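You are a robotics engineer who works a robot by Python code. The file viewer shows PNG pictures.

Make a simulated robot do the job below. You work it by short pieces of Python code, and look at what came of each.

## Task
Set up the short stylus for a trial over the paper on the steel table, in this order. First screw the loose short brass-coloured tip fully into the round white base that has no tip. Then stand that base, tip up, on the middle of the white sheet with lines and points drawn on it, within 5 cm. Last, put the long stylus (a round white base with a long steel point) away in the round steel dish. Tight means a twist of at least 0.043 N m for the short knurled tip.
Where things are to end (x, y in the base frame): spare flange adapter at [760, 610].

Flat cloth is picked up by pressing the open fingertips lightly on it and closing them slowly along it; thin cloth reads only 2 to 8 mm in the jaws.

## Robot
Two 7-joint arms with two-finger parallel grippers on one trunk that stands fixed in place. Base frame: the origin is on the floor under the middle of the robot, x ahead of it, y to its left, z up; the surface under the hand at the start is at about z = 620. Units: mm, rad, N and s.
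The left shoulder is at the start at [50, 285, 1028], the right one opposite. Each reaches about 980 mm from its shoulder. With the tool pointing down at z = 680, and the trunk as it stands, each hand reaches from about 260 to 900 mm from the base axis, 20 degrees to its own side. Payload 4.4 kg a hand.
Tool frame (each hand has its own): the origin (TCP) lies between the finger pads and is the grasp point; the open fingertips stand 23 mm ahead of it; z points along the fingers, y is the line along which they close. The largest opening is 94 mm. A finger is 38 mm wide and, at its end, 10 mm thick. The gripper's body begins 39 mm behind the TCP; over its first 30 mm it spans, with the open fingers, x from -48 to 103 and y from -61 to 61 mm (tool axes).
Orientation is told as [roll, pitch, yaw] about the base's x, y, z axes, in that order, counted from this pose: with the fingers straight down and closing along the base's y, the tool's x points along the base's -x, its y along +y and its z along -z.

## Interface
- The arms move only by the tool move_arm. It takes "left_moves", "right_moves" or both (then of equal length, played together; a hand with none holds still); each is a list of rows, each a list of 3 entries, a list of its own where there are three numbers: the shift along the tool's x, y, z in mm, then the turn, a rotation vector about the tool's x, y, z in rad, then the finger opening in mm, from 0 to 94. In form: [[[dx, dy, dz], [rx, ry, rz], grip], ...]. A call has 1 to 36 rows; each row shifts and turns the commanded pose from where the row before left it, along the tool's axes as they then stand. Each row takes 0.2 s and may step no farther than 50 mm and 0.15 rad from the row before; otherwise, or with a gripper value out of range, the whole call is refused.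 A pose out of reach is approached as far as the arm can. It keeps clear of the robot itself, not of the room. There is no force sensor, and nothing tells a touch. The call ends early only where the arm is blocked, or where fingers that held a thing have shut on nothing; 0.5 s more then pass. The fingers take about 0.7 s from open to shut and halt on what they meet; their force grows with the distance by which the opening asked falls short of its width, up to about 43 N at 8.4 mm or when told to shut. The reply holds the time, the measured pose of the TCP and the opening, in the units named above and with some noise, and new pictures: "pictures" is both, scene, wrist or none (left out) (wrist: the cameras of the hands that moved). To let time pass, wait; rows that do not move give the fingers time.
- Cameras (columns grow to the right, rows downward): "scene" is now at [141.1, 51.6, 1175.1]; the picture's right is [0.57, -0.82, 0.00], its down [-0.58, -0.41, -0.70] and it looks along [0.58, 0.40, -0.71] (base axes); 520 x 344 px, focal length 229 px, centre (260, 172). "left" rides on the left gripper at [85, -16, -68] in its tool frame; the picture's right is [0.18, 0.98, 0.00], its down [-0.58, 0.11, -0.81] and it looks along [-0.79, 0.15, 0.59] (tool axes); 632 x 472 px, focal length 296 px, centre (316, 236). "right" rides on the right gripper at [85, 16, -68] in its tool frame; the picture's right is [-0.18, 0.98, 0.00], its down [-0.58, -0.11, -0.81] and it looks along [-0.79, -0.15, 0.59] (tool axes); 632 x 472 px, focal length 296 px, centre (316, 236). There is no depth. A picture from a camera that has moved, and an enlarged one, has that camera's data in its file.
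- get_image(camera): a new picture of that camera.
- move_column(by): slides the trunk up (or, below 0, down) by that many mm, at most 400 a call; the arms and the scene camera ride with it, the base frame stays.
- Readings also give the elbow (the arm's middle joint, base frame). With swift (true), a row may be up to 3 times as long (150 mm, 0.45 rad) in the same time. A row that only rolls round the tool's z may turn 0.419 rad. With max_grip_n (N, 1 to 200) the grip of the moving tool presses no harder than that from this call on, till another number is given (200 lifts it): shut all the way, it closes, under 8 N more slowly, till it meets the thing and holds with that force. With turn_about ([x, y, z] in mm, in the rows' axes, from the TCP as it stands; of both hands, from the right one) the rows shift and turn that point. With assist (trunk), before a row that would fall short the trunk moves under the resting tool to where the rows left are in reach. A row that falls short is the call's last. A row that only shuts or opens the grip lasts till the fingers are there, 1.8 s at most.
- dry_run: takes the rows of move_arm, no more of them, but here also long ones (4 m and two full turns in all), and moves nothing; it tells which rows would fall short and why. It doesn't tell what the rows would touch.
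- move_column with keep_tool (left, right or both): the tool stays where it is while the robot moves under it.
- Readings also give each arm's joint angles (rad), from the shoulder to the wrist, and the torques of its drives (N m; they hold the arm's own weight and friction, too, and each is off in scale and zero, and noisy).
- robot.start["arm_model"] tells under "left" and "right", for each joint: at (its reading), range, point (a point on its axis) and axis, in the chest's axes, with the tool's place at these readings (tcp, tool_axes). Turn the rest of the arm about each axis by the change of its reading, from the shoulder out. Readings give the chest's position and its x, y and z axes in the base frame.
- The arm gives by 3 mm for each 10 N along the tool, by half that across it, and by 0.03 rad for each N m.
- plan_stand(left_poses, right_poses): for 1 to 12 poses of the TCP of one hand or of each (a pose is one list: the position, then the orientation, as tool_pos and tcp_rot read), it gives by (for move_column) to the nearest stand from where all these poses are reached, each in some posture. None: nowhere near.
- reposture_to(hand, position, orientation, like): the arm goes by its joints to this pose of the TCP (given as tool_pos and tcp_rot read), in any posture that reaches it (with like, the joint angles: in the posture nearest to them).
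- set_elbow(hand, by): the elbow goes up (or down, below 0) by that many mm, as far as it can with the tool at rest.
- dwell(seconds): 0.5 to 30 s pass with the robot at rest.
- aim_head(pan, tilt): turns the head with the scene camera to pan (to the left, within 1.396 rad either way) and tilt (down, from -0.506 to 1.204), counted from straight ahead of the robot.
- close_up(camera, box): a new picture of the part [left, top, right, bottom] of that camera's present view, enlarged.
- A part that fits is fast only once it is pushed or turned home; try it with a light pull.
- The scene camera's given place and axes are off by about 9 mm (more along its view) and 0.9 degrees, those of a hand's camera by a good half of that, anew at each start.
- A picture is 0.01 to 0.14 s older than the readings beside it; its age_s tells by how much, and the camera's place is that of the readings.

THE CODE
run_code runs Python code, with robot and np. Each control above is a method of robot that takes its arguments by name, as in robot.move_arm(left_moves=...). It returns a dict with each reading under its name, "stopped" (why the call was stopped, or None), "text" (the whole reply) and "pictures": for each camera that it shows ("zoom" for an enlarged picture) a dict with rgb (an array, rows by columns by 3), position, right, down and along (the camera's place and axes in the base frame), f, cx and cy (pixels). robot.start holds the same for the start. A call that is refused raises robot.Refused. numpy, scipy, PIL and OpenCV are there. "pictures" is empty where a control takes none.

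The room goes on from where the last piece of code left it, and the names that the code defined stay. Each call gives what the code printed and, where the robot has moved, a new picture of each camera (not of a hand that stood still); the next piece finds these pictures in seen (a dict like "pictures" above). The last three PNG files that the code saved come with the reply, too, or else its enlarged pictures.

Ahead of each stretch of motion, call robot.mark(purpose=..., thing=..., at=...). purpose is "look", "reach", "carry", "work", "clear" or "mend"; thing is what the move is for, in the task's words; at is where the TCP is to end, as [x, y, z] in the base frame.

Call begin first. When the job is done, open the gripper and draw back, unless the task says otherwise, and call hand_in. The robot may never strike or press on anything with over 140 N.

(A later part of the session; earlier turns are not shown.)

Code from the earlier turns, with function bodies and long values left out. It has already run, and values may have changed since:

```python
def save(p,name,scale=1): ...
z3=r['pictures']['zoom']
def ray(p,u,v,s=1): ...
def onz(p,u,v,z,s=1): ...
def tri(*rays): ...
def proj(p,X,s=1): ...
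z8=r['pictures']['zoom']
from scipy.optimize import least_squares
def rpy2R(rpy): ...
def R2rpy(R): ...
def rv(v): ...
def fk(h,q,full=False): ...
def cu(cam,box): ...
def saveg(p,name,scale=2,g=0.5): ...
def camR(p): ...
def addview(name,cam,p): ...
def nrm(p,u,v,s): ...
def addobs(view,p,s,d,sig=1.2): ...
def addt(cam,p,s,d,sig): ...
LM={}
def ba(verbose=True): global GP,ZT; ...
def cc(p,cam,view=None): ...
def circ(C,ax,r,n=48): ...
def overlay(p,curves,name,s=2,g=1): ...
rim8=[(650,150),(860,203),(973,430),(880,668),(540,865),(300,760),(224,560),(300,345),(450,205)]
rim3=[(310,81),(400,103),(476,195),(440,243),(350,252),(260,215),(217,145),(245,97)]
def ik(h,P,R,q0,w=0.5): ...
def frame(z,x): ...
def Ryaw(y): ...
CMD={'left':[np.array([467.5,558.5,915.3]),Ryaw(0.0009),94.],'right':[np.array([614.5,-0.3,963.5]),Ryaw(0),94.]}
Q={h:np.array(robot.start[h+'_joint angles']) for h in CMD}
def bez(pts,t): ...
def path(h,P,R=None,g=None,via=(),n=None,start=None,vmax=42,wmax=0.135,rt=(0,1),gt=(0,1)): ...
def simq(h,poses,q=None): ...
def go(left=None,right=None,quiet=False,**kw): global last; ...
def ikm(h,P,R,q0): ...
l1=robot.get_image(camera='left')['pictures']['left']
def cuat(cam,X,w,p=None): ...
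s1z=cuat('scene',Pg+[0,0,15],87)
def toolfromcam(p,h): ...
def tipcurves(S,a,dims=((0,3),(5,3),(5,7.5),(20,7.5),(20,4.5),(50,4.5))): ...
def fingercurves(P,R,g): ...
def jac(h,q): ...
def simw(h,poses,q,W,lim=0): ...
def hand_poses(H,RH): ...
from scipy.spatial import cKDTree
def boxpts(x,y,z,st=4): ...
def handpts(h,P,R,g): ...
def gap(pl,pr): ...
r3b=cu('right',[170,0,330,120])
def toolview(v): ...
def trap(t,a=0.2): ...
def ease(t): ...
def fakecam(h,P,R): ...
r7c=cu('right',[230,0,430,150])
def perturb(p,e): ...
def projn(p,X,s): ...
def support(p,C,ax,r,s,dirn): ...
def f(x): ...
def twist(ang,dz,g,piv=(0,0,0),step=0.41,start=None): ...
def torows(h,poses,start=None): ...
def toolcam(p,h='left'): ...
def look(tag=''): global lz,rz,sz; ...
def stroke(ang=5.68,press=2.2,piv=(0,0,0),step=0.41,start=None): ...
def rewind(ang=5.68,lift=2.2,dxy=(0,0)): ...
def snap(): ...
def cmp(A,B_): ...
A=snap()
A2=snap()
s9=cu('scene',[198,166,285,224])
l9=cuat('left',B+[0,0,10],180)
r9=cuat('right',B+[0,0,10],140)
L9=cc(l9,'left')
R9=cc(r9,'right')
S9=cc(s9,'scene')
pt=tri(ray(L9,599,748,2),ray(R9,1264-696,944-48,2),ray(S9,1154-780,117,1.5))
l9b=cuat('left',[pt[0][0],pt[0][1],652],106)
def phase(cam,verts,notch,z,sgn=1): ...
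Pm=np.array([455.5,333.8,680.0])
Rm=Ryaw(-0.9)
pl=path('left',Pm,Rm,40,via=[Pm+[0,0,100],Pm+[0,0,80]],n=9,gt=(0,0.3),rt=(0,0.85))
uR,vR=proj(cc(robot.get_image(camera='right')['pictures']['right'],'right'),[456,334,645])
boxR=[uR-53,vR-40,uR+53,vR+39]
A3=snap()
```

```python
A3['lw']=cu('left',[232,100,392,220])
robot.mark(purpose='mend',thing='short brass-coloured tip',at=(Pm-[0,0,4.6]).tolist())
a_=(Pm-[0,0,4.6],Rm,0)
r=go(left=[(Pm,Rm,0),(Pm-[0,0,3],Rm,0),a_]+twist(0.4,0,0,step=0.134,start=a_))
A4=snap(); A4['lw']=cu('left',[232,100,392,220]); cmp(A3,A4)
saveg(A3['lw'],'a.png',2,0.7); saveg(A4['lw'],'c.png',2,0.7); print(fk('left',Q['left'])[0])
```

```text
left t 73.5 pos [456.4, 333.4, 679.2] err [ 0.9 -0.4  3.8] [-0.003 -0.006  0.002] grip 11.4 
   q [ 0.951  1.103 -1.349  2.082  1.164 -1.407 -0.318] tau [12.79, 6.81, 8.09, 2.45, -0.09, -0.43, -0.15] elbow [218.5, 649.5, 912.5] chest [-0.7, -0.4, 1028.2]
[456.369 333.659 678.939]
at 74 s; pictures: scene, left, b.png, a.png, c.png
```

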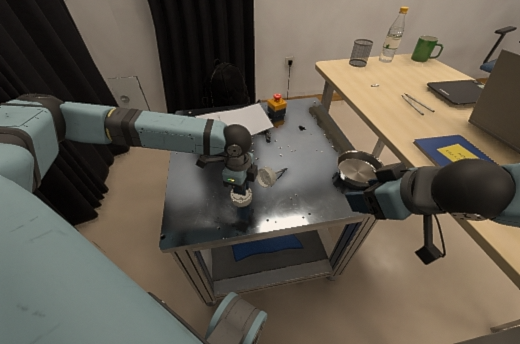

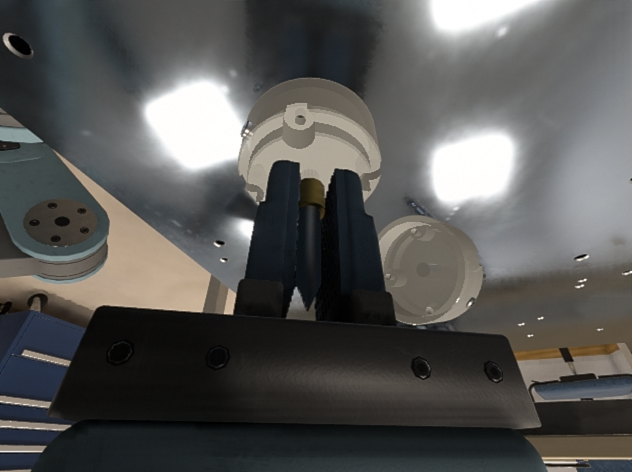

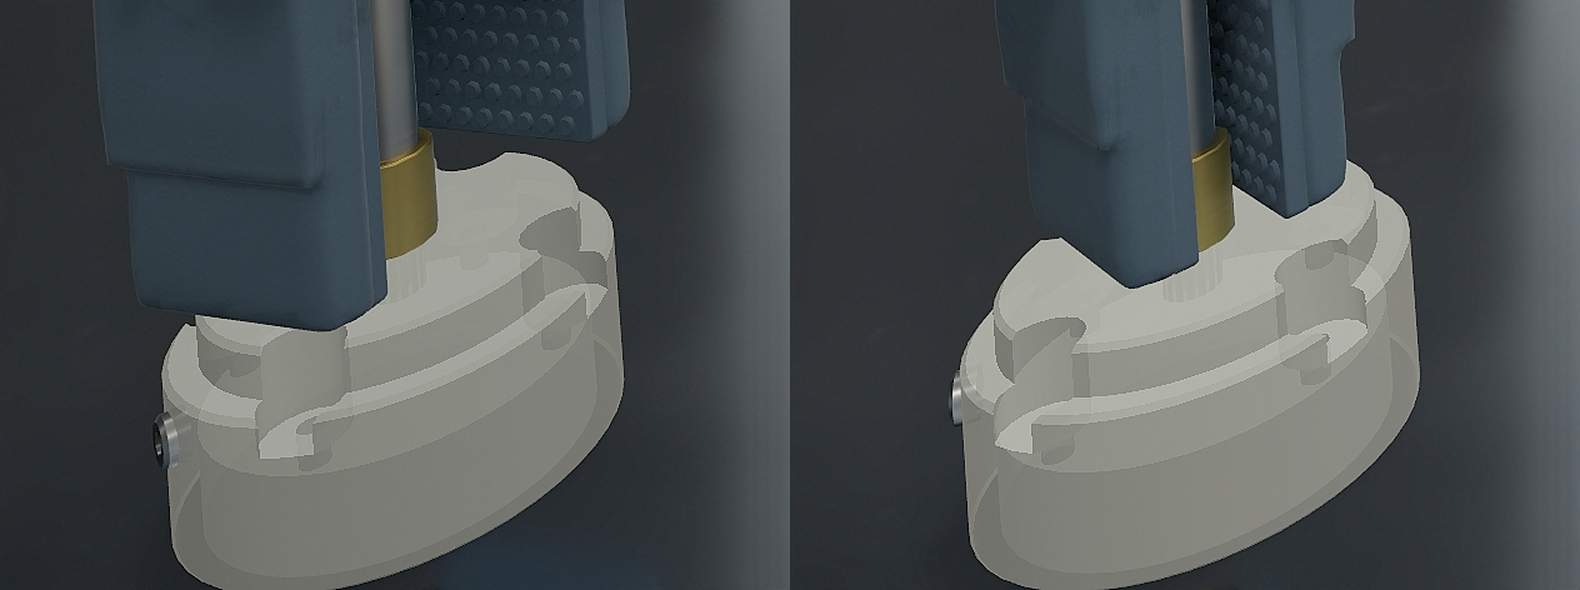

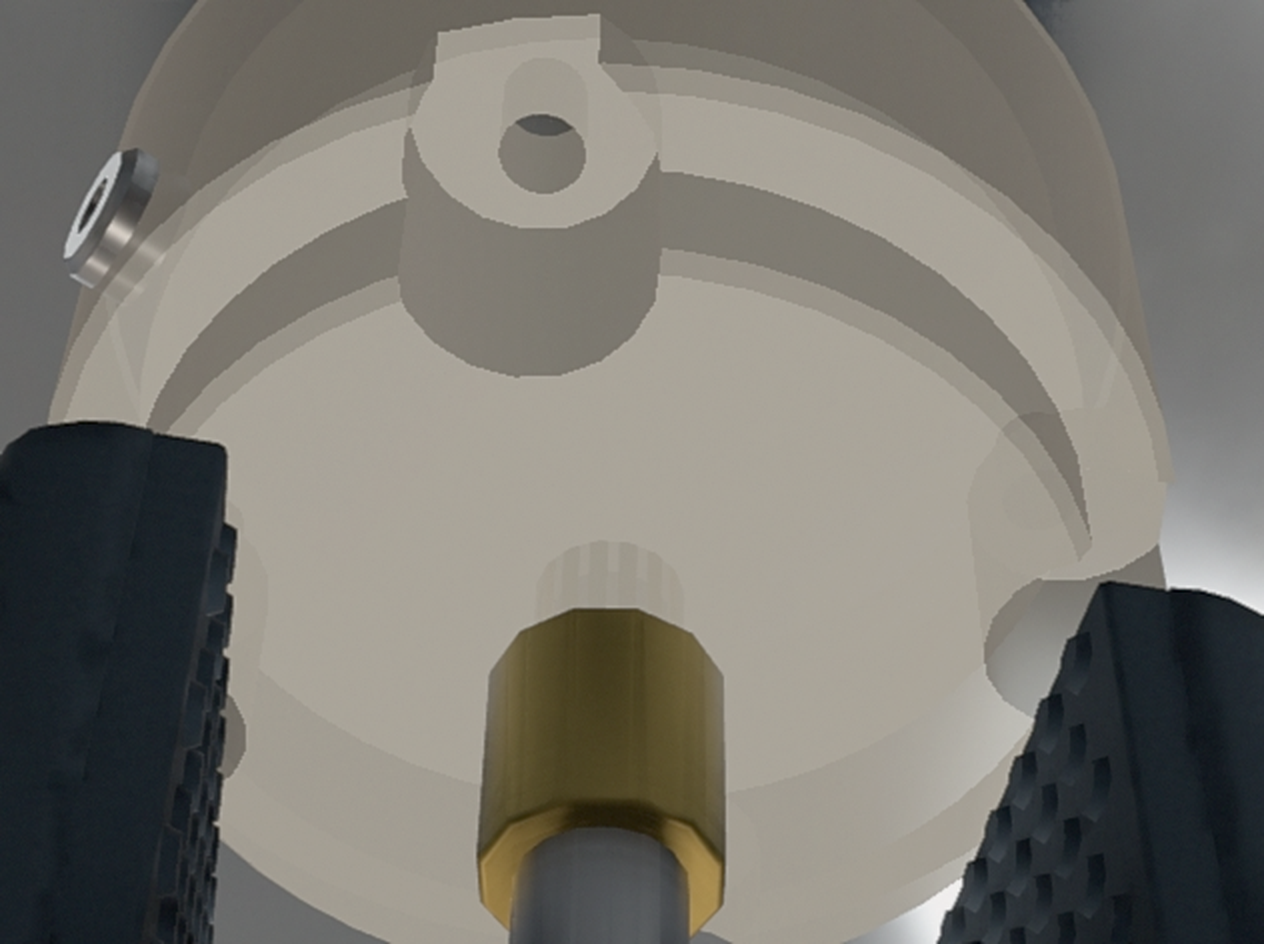

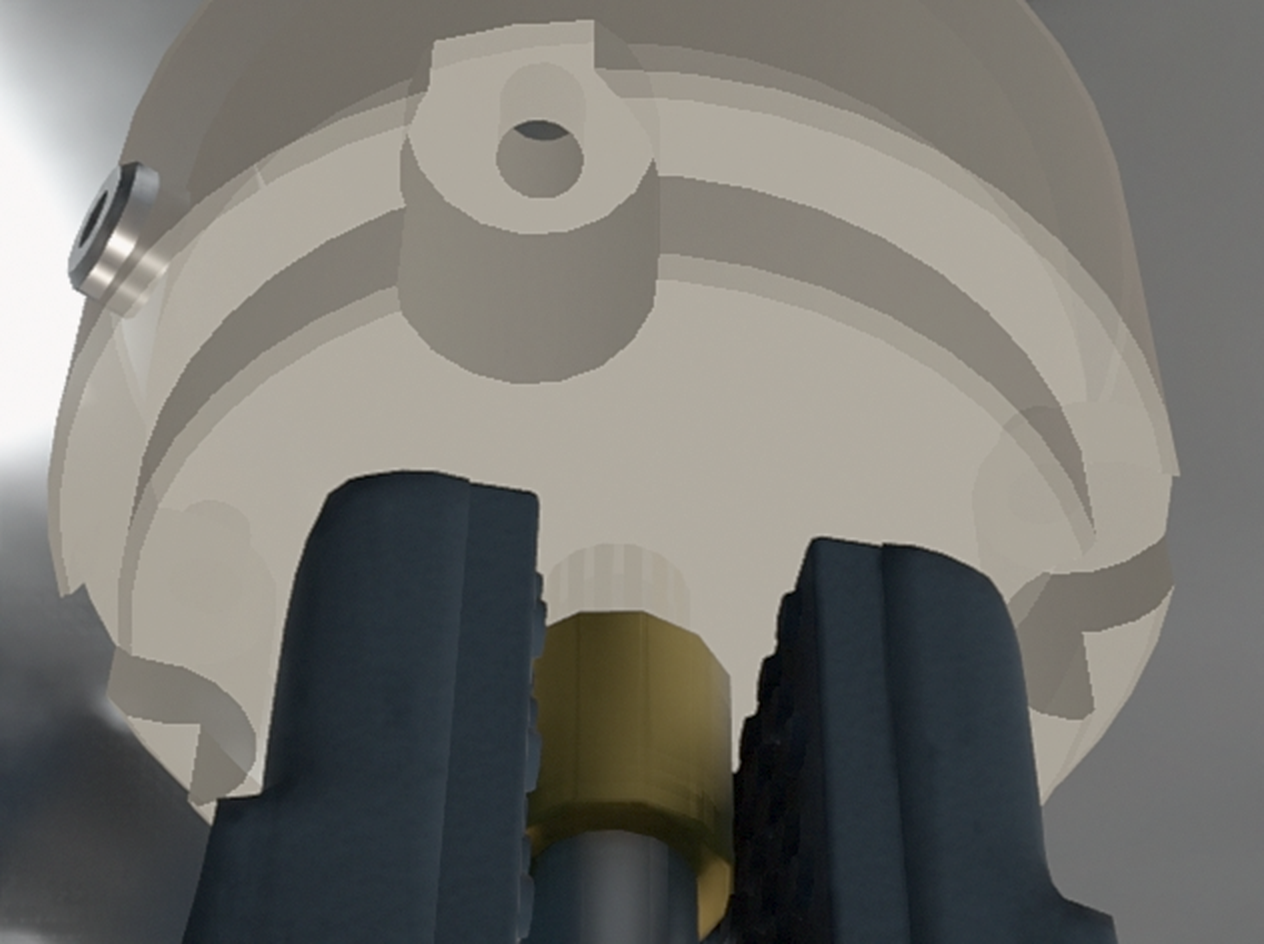

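```python
P,R,_=CMD['left']
robot.mark(purpose='mend',thing='round white base with the short tip',at=(P+[0,0,12.6]).round(1).tolist())
r=go(left=path('left',P+[0,0,12.6],n=4))
A5=snap(); A5['lw']=cu('left',[232,100,392,220]); cmp(A4,A5); saveg(A5['lw'],'a.png',2,0.7)
```

```text
left t 74.8 pos [454.6, 335.0, 687.2] err [-0.9  1.2 -0.8] [-0.003 -0.003 -0.002] grip 11.4 
   q [ 0.962  1.11  -1.34   2.094  1.18  -1.422 -0.318] tau [17.15, 6.7, 12.06, 2.7, -0.23, -0.34, -0.09] elbow [220.9, 652.7, 916.5] chest [-0.2, 0.0, 1028.1]
at 75 s; pictures: scene, left, b.png, c.png, a.png
```

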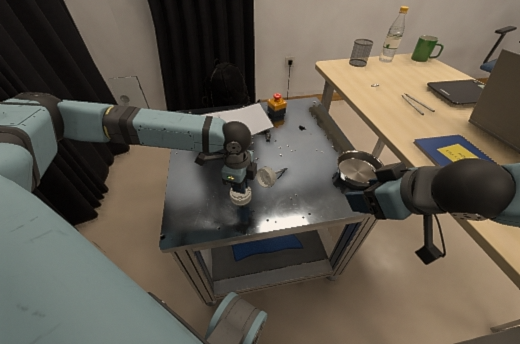

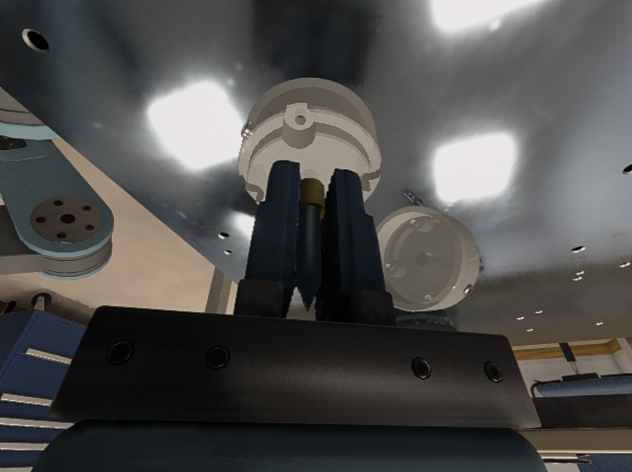

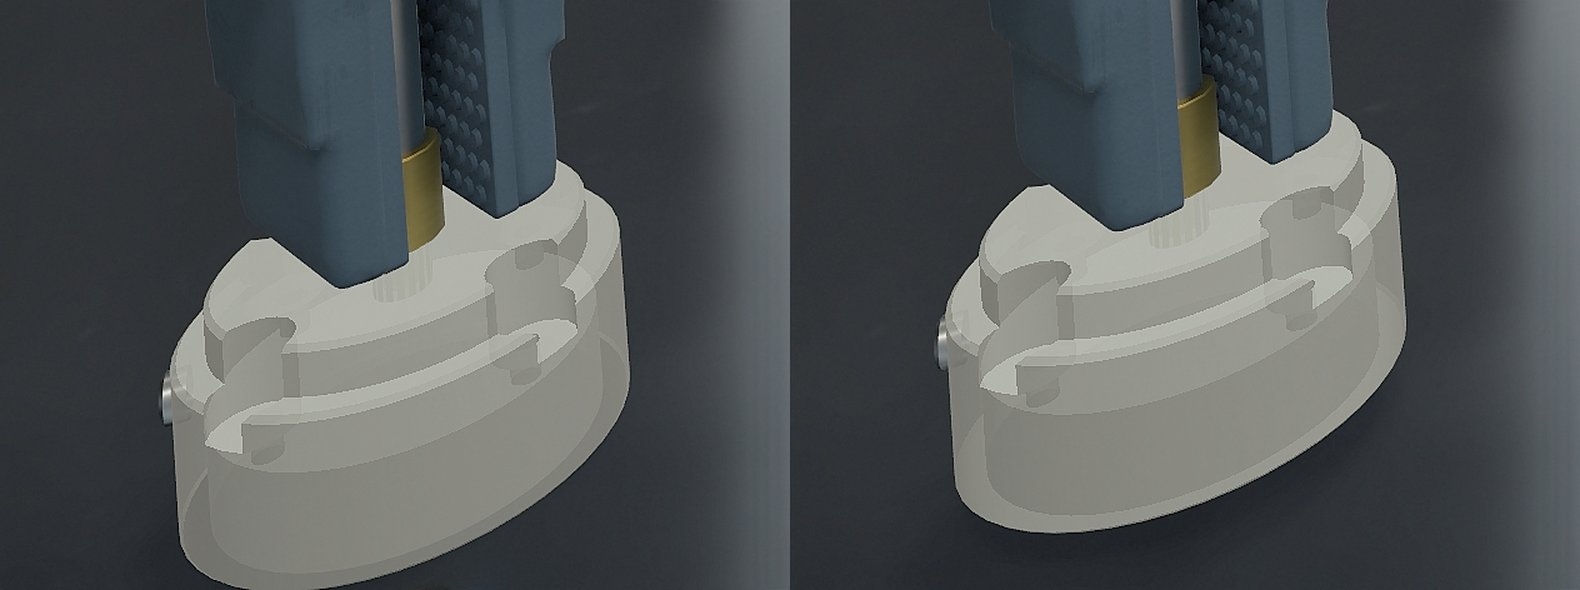

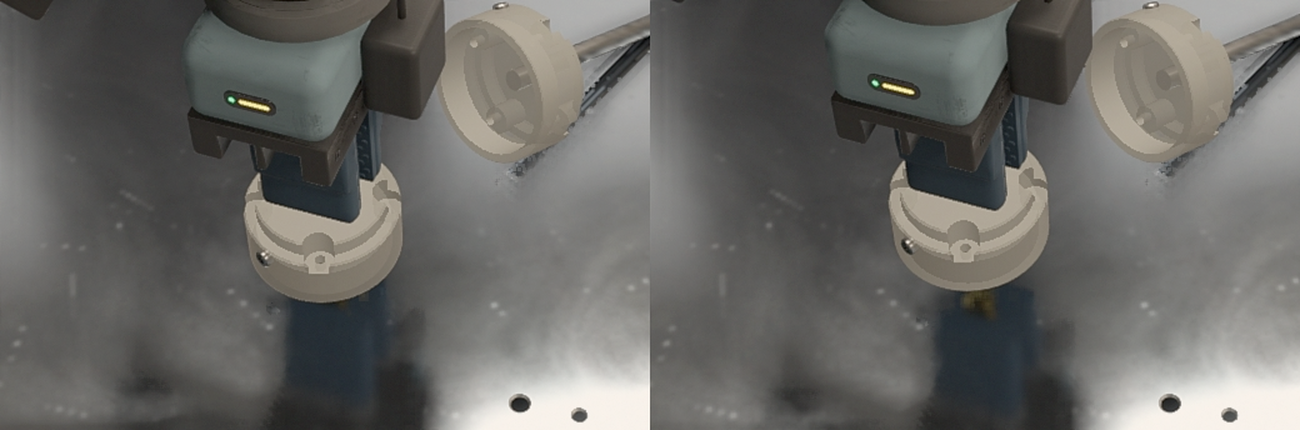

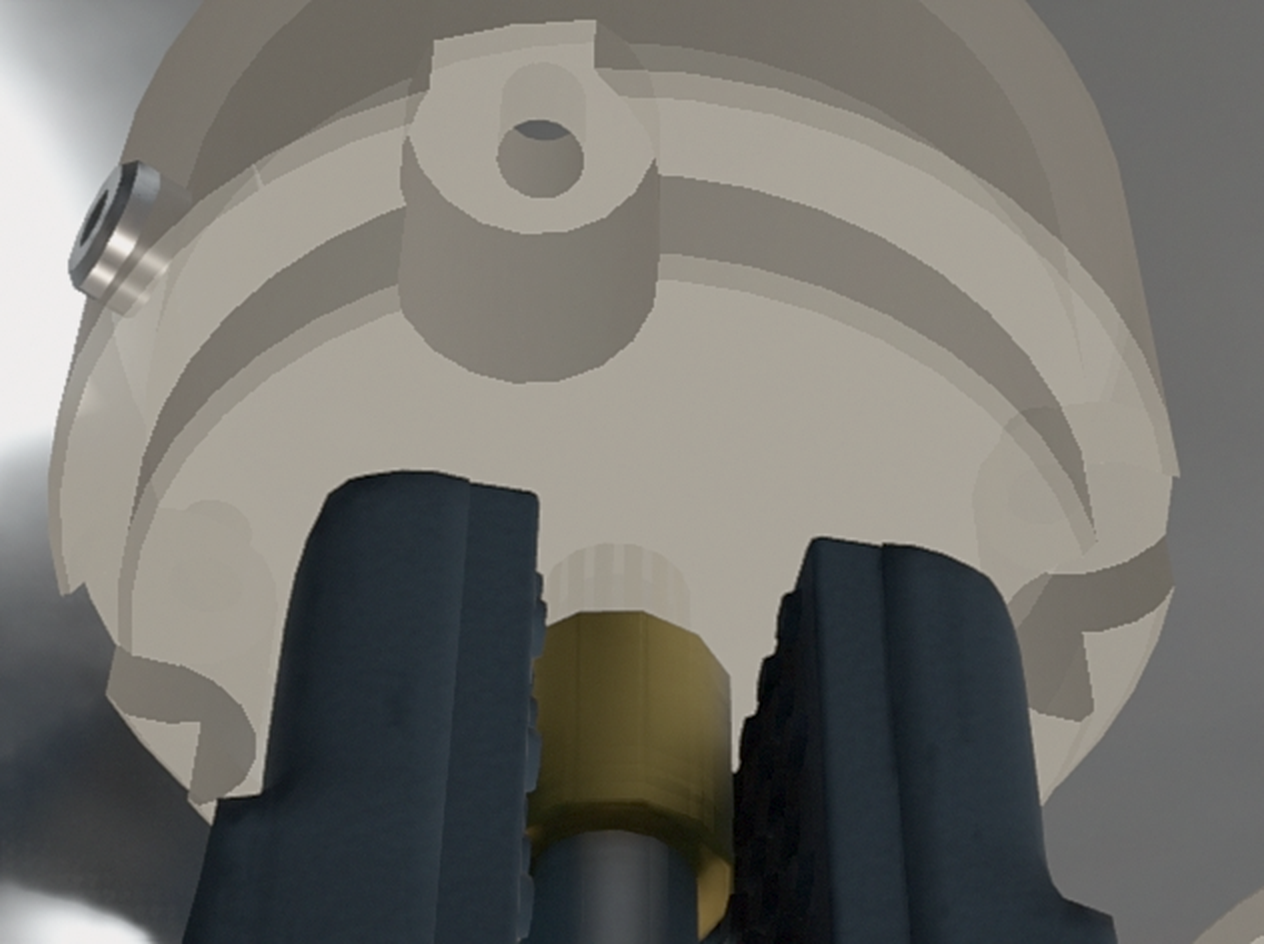

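```python
P,R,_=CMD['left']; Rpap=R.copy(); Ppap=np.array([757,610,679.6])
pl=path('left',Ppap+[0,0,14],Rpap,0,via=[P+[0,25,50],Ppap+[-10,-10,60]],n=16)
print(max(np.linalg.norm(r_[0]) for r_ in torows('left',pl)))
d=robot.dry_run(left_moves=torows('left',pl+[(Ppap,Rpap,0)]))['text']; print(d)
if d.startswith('every'):
    robot.mark(purpose='carry',thing='round white base with the short tip',at=Ppap.tolist())
    r=go(left=pl)
    l8=robot.get_image(camera='left')['pictures']['left']; save(l8,'a.png',2)
    s8=cu('scene',[185,85,295,158]); save(s8,'b.png',2.5)
    r8=cuat('right',[757,610,630],150); save({'rgb':(255*(r8['rgb'][::-1,::-1]/255.)**0.9)},'c.png',2)
```

```text
45.80665420210146
every row is in reach
left t 78.3 pos [756.7, 610.3, 693.3] err [-0.3  0.3 -0.3] [-0.003 -0.004  0.   ] grip 11.4 
   q [ 1.237  0.698 -1.262  0.592  1.358 -1.407 -1.429] tau [29.58, 4.52, 8.46, 1.59, -0.26, -0.26, -0.01] elbow [364.6, 539.8, 920.7] chest [-0.2, 0.1, 1027.3]
at 78 s; pictures: scene, left, a.png, b.png, c.png
```

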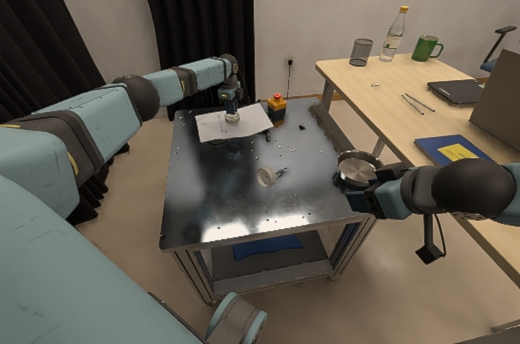

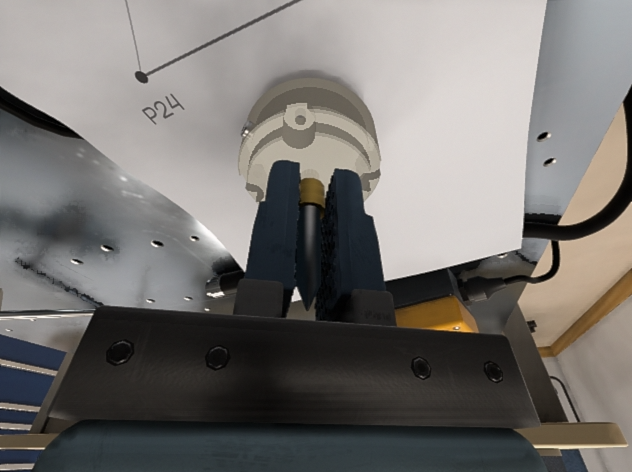

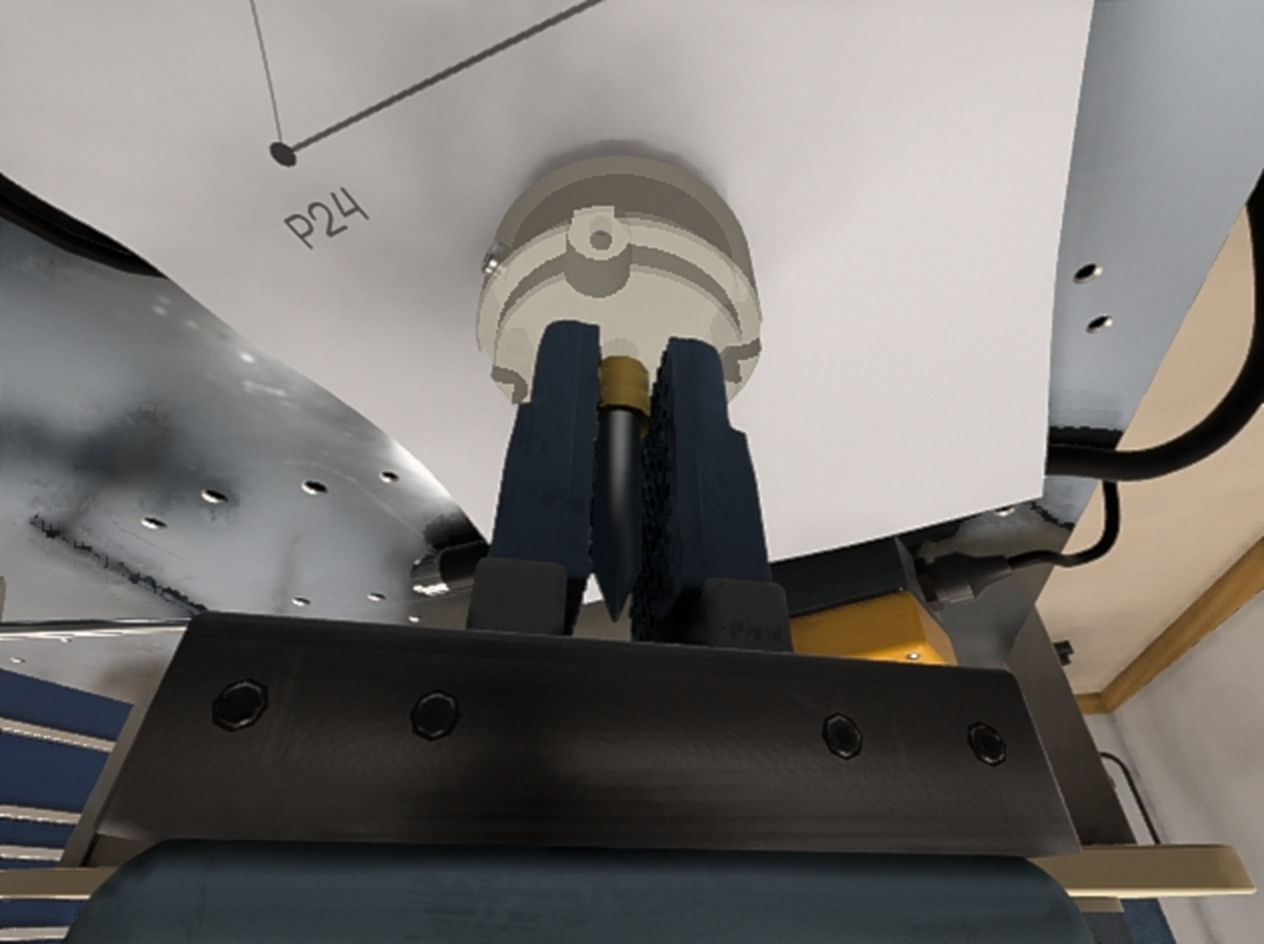

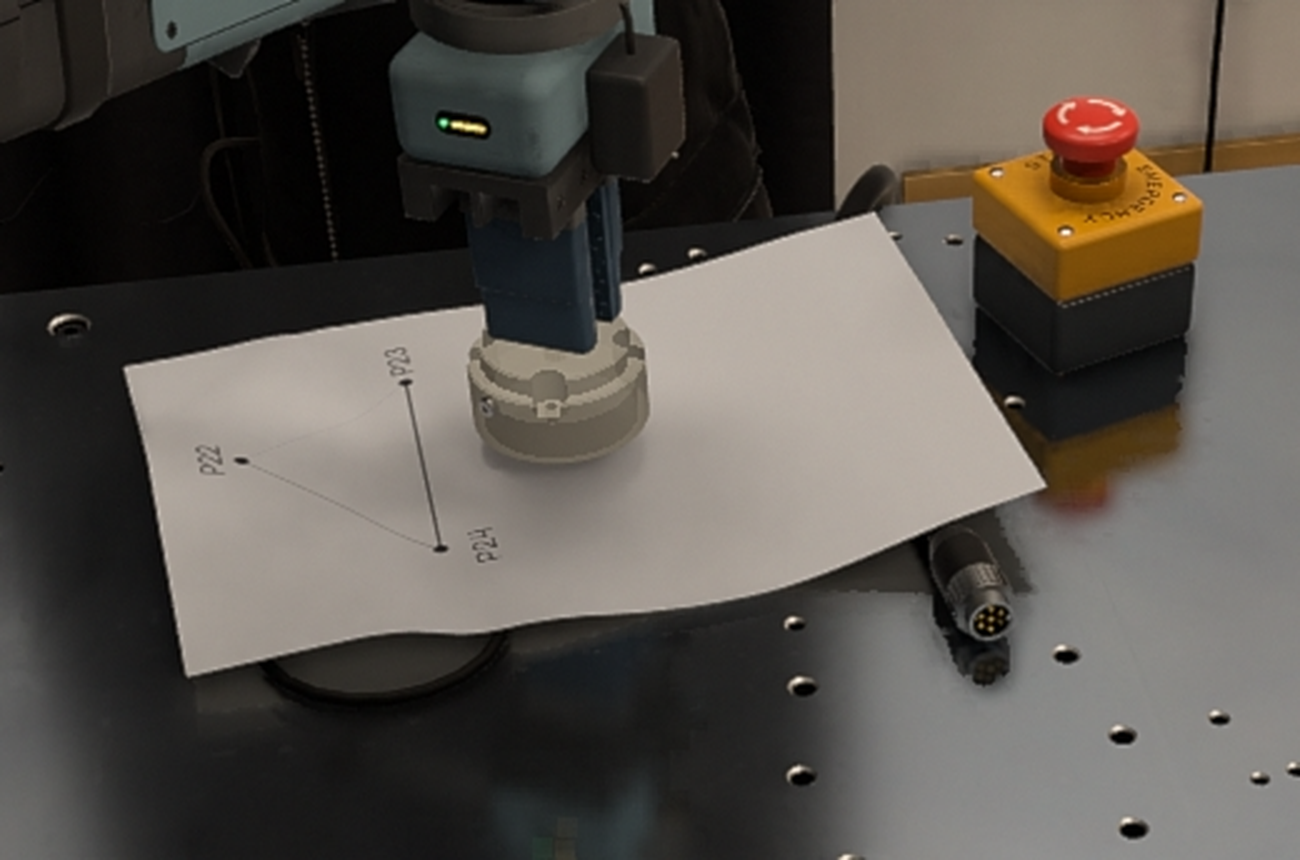

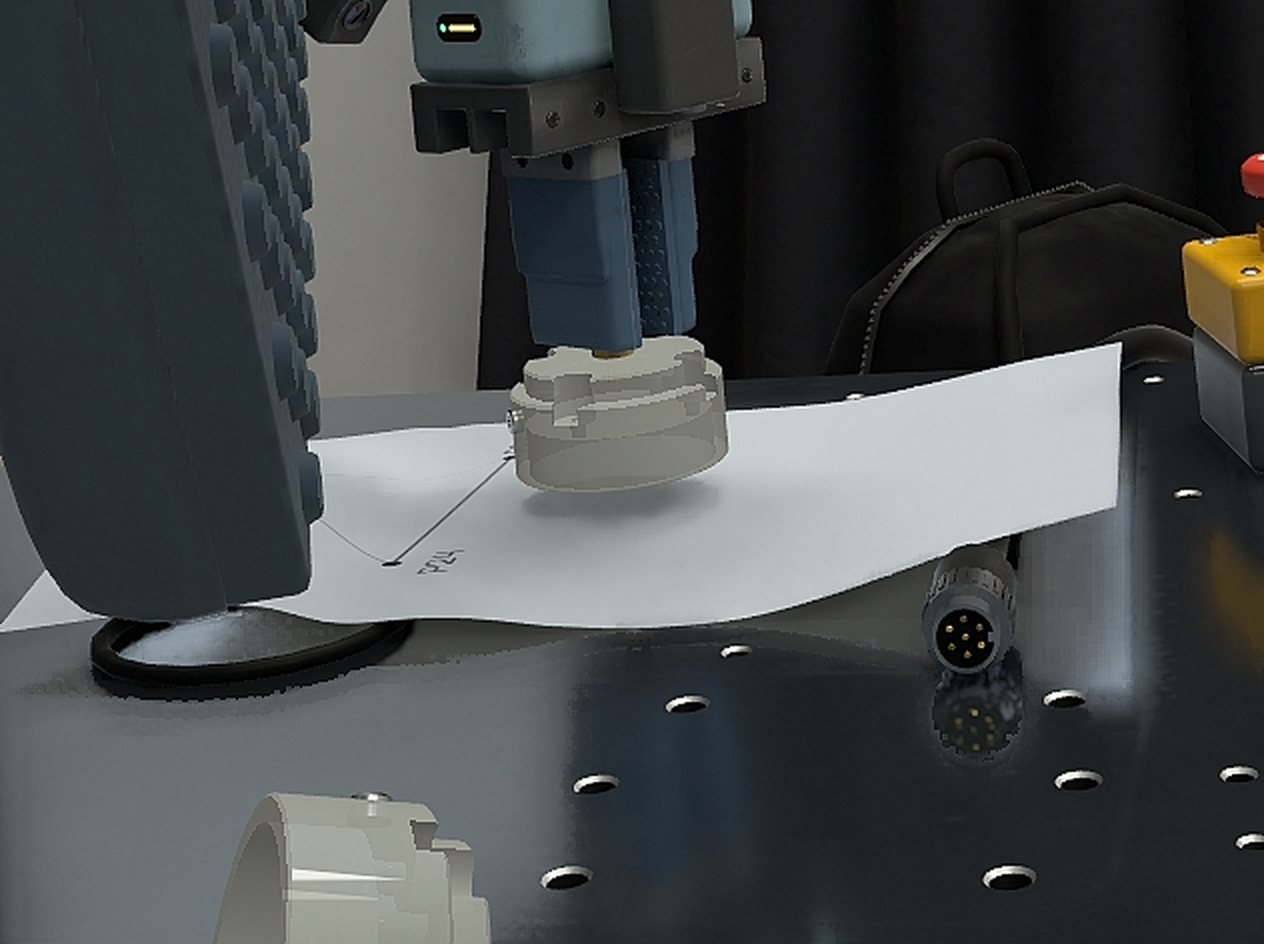

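```python
Ppap=np.array([758,610,679.2])
robot.mark(purpose='carry',thing='round white base with the short tip',at=Ppap.tolist())
r=go(left=path('left',Ppap,n=5)); print(fk('left',Q['left'])[0])
r8=cuat('right',[757,610,630],106); save({'rgb':(255*(r8['rgb'][::-1,::-1]/255.)**0.9)},'a.png',1.5)
u=LM['longP']-LM['longB']; print(LM['longP'],LM['longB'],np.linalg.norm(u)); u/=np.linalg.norm(u); print(u)
def longcurves(Pt_,u,Lt=120):
    O=Pt_-Lt*u
    return [circ(O,u,31.5),circ(O+25*u,u,31.5),circ(O+31*u,u,27),circ(O+31*u,u,4.5),circ(Pt_-8*u,u,4.5),Pt_]
overlay(cc(r7c,'right','r7'),longcurves(LM['longP'],u),'b.png',2,0.7)
overlay(cc(r3b,'right','r3'),longcurves(LM['longP'],u),'c.png',2,0.7)
c8=cc(z8,'right','r0'); c3=cc(z3,'scene','s0'); cs1=cc(s1z,'scene'); cl1=cc(l1,'left','l1')
def fitc(sets,x0):
    s=least_squares(lambda x:[np.linalg.norm(onz(c,a,b,x[2],sc)[:2]-x[:2])-x[3] for c,sc,P_ in sets for a,b in P_],x0); return s.x,np.abs(s.fun).max()
print('rim',fitc([(c8,2,rim8),(c3,1,rim3)],[750,76,660,80]))
print('floor',fitc([(c8,2,[(660,165),(790,215),(874,390),(790,605),(510,749),(330,665),(274,500)]),(cs1,2.5,[(1050,559),(900,597),(831,668),(1250,607)]),(cl1,2,[(22,350),(70,440),(200,513)])],[750,76,632,62]))
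print('dishC',LM['dishC'],'pin',onz(c8,315,620,636,2),onz(c8,428,690,636,2))
```

```text
left t 79.6 pos [758.3, 610.7, 679.8] err [0.3 0.7 0.6] [-0.003 -0.004 -0.002] grip 11.4 
   q [ 1.223  0.677 -1.257  0.55   1.356 -1.388 -1.45 ] tau [28.6, 4.38, 7.71, 1.4, -0.18, -0.21, -0.01] elbow [373.6, 534.8, 920.7] chest [-0.5, -0.1, 1027.3]
[756.594 610.585 679.499]
[648.243 280.917 621.303] [549.302 303.765 652.284] 106.16646456671
[ 0.932 -0.215 -0.292]
rim (array([750.365,  76.041, 661.846,  74.431]), np.float64(2.361423910143216))
floor (array([750.879,  76.191, 634.046,  62.209]), np.float64(1.41566510359187))
dishC [751.247  76.308 632.217] pin [768.336  20.284 636.   ] [790.689  44.409 636.   ]
at 80 s; pictures: scene, left, a.png, b.png, c.png
```

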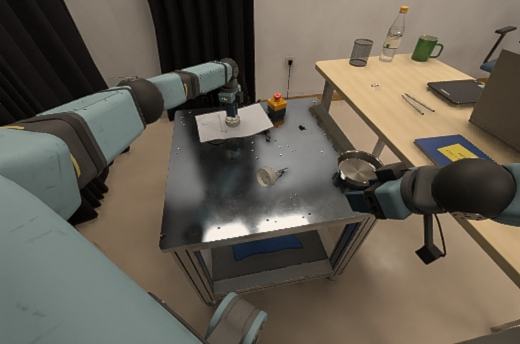

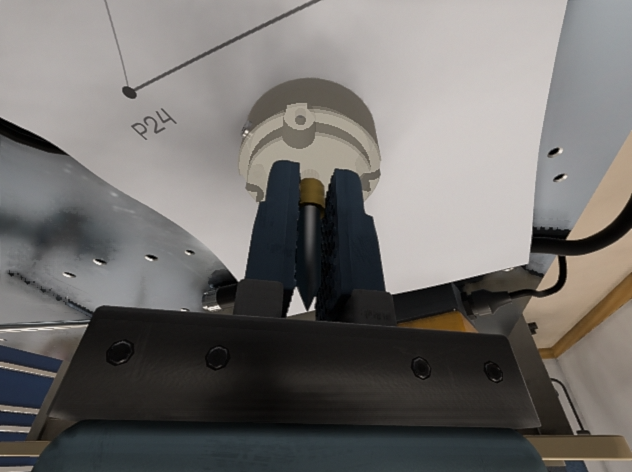

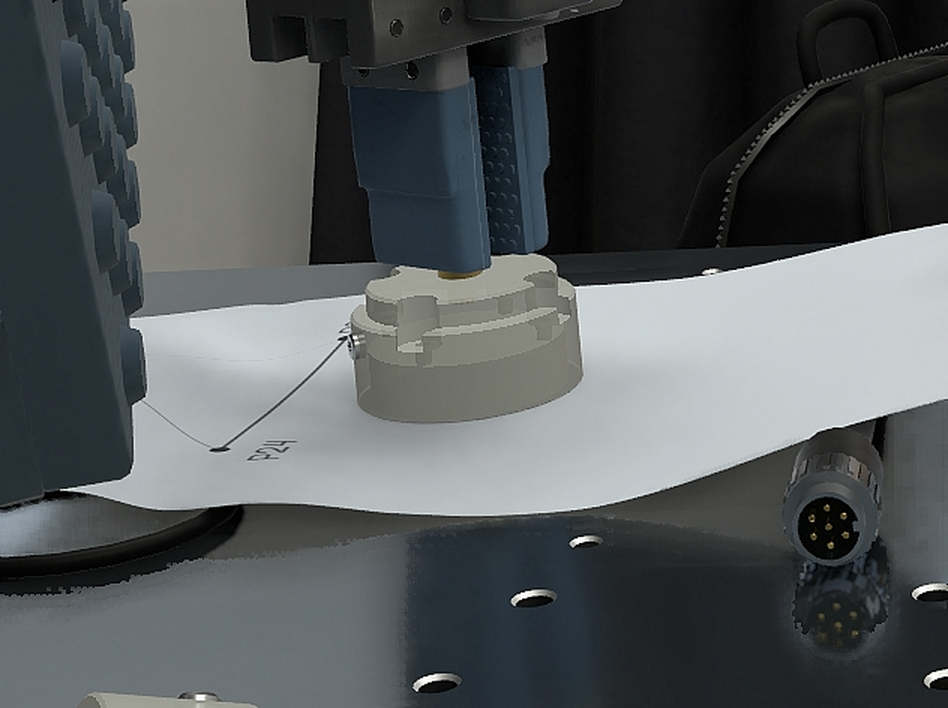

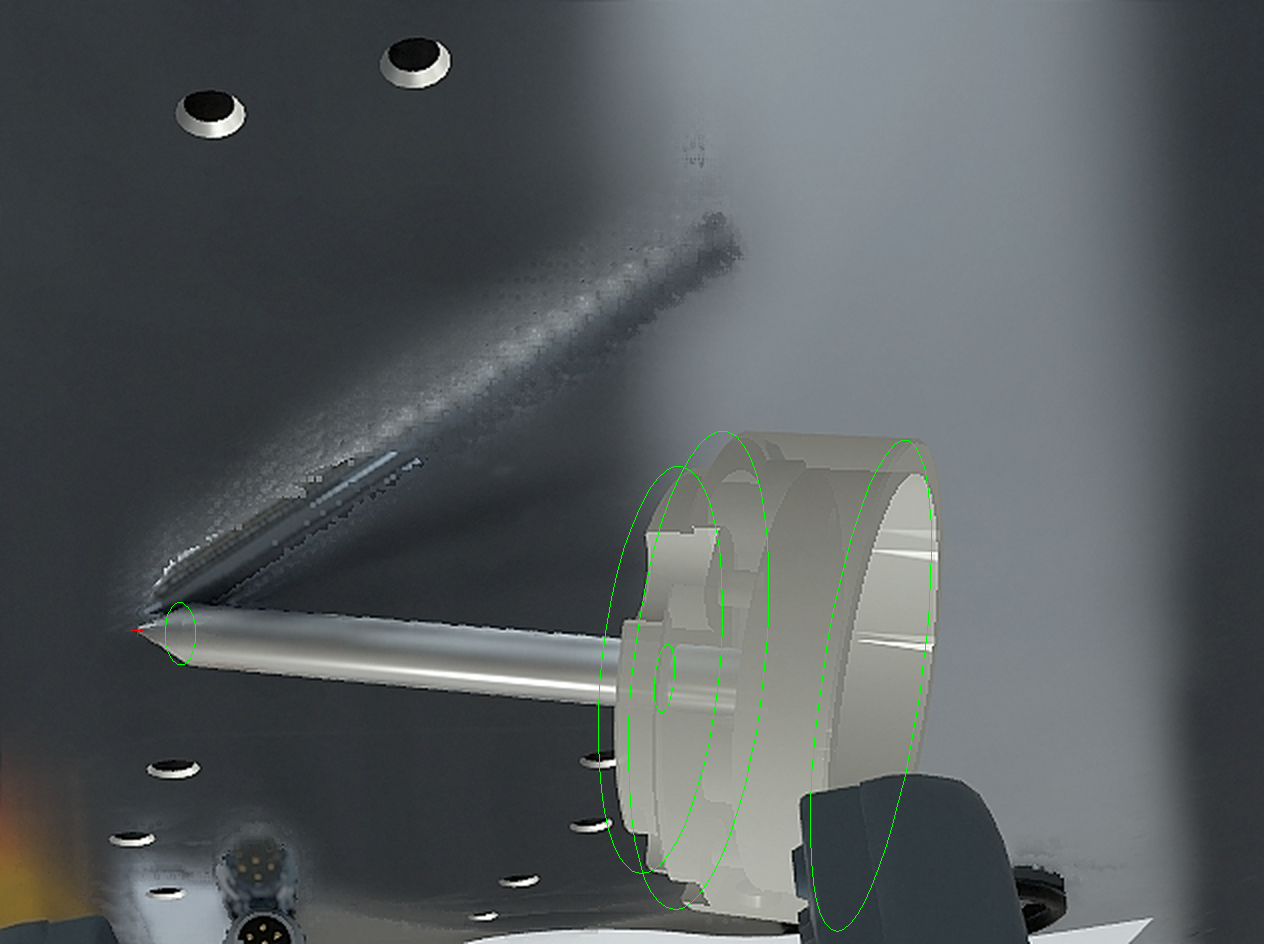

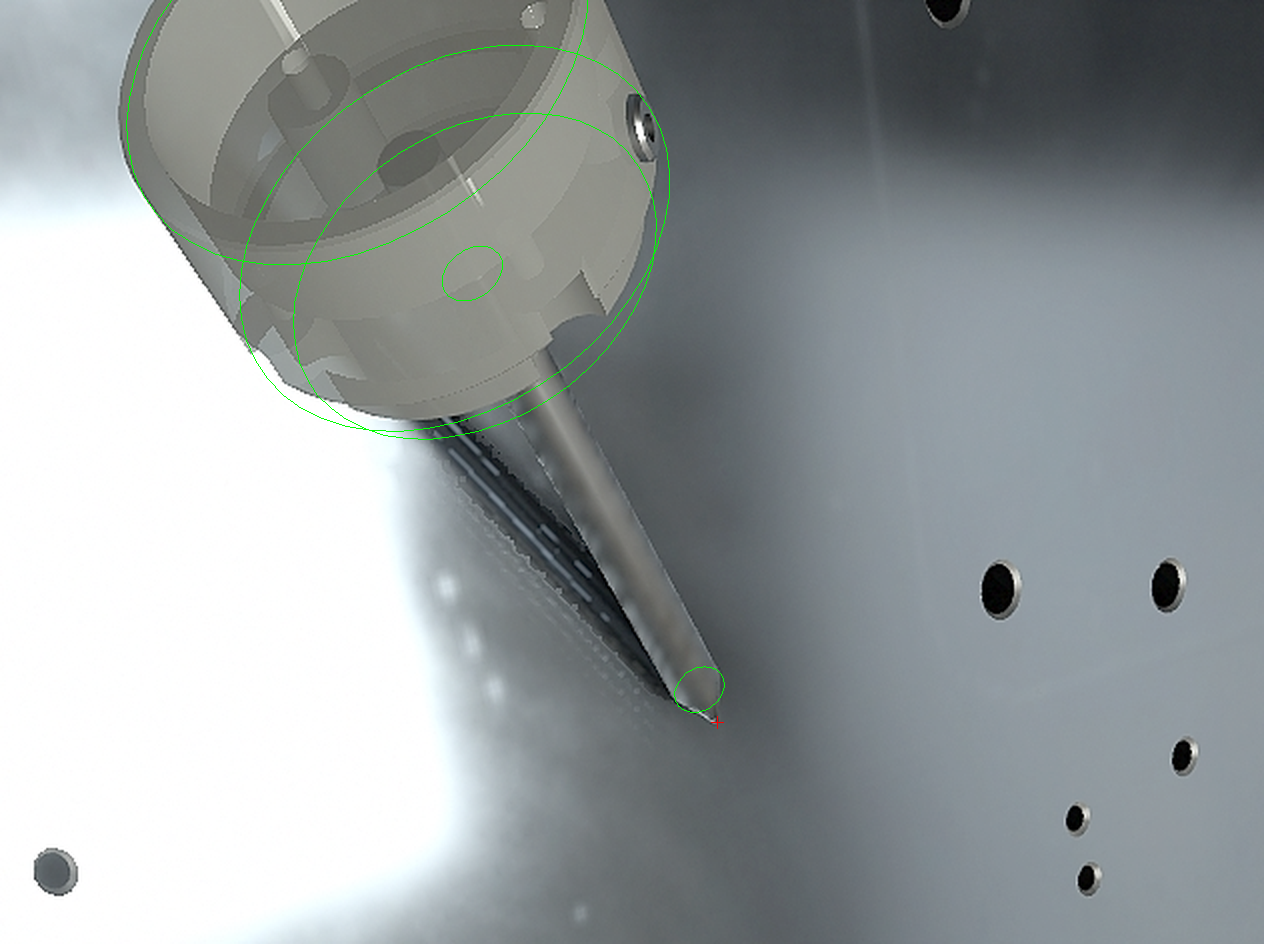

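```python
uh=np.array([u[0],u[1],0]); uh/=np.linalg.norm(uh); yawL=np.arctan2(uh[1],uh[0]); RG=Ryaw(yawL)
PG=LM['longP']-54*uh; PG[2]=652.5; print(PG,yawL)
robot.mark(purpose='clear',thing='round white base with the short tip',at=(Ppap+[-6,-6,72]).tolist())
upv=[(Ppap,Rpap,44)]+[(Ppap+np.array(d),Rpap,44) for d in ([0,0,10],[-1,-1,30],[-3,-3,53],[-6,-6,72])]
r=go(left=upv)
if not r['stopped']:
    P=CMD['left'][0]
    pl=path('left',PG,RG,34,via=[P+[-15,-30,35],PG+12*uh+[0,0,130],PG+6*uh+[0,0,70]],n=14,rt=(0,0.75))
    print(max(np.linalg.norm(r_[0]) for r_ in torows('left',pl)),max(np.linalg.norm(r_[1]) for r_ in torows('left',pl)),[(RG.T@(p[0]-PG)).round() for p in pl[-6:]])
    O=LM['longP']-122*u; LP=np.vstack([circ(O+s_*u,u,r_) for s_,r_ in [(0,31.5),(8,31.5),(16,33),(25,31.5),(31,27),(31,15)]])
    pl=path('left',PG,RG,34,via=[P+[-15,-30,35],PG+12*uh+[0,0,130],PG+6*uh+[0,0,70]],vmax=49,wmax=0.148,rt=(0,0.75))
    gaps=[round(float(cKDTree(LP).query(handpts('left',*p))[0].min()),1) for p in pl]; print(len(pl),gaps)
    if min(gaps)>4:
        robot.mark(purpose='reach',thing='long stylus',at=PG.round(1).tolist())
        r=go(left=pl)
    l10=robot.get_image(camera='left')['pictures']['left']; overlay(cc(l10,'left'),longcurves(LM['longP'],u,122),'a.png',2,0.7)
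    r10=cuat('right',PG,140); save({'rgb':(255*(r10['rgb'][::-1,::-1]/255.)**0.7)},'b.png',1.5)
    s10=cu('scene',[185,85,295,158]); save(s10,'c.png',2)
```

```text
[595.628 293.067 652.5  ] -0.22694185589964352
left t 81.5 pos [750.8, 604.9, 750.7] err [-1.2  0.9 -0.5] [-0.003 -0.004 -0.002] grip 43.7 
   q [ 1.278  0.773 -1.232  0.754  1.335 -1.503 -1.347] tau [28.78, 3.45, 9.94, 0.95, -0.07, -0.34, -0.13] elbow [353.3, 565.6, 941.7] chest [-0.4, -0.1, 1027.3]
52.74468208205544 0.127745 [array([-13.,  31., -78.]), array([ -8.,  13., -60.]), array([ -4.,   3., -39.]), array([ -2.,   1., -21.]), array([-1.,  0., -8.]), array([0., 0., 0.])]
16 [298.4, 289.7, 271.9, 242.1, 204.4, 166.2, 126.6, 90.2, 61.2, 40.3, 25.8, 14.2, 10.7, 9.3, 8.5, 7.8]
left t 85.1 pos [594.3, 293.3, 652.2] err [-1.328  0.233 -0.3  ] [ 0.005  0.003 -0.003] grip 34.3 
   q [ 1.014  0.798 -1.314  1.653  1.178 -1.456  0.599] tau [23.32, 3.08, 12.81, 2.53, -0.14, -0.22, -0.13] elbow [311.4, 571.6, 868.9] chest [-0.3, -0.1, 1027.6]
at 85 s; pictures: scene, left, a.png, b.png, c.png
```

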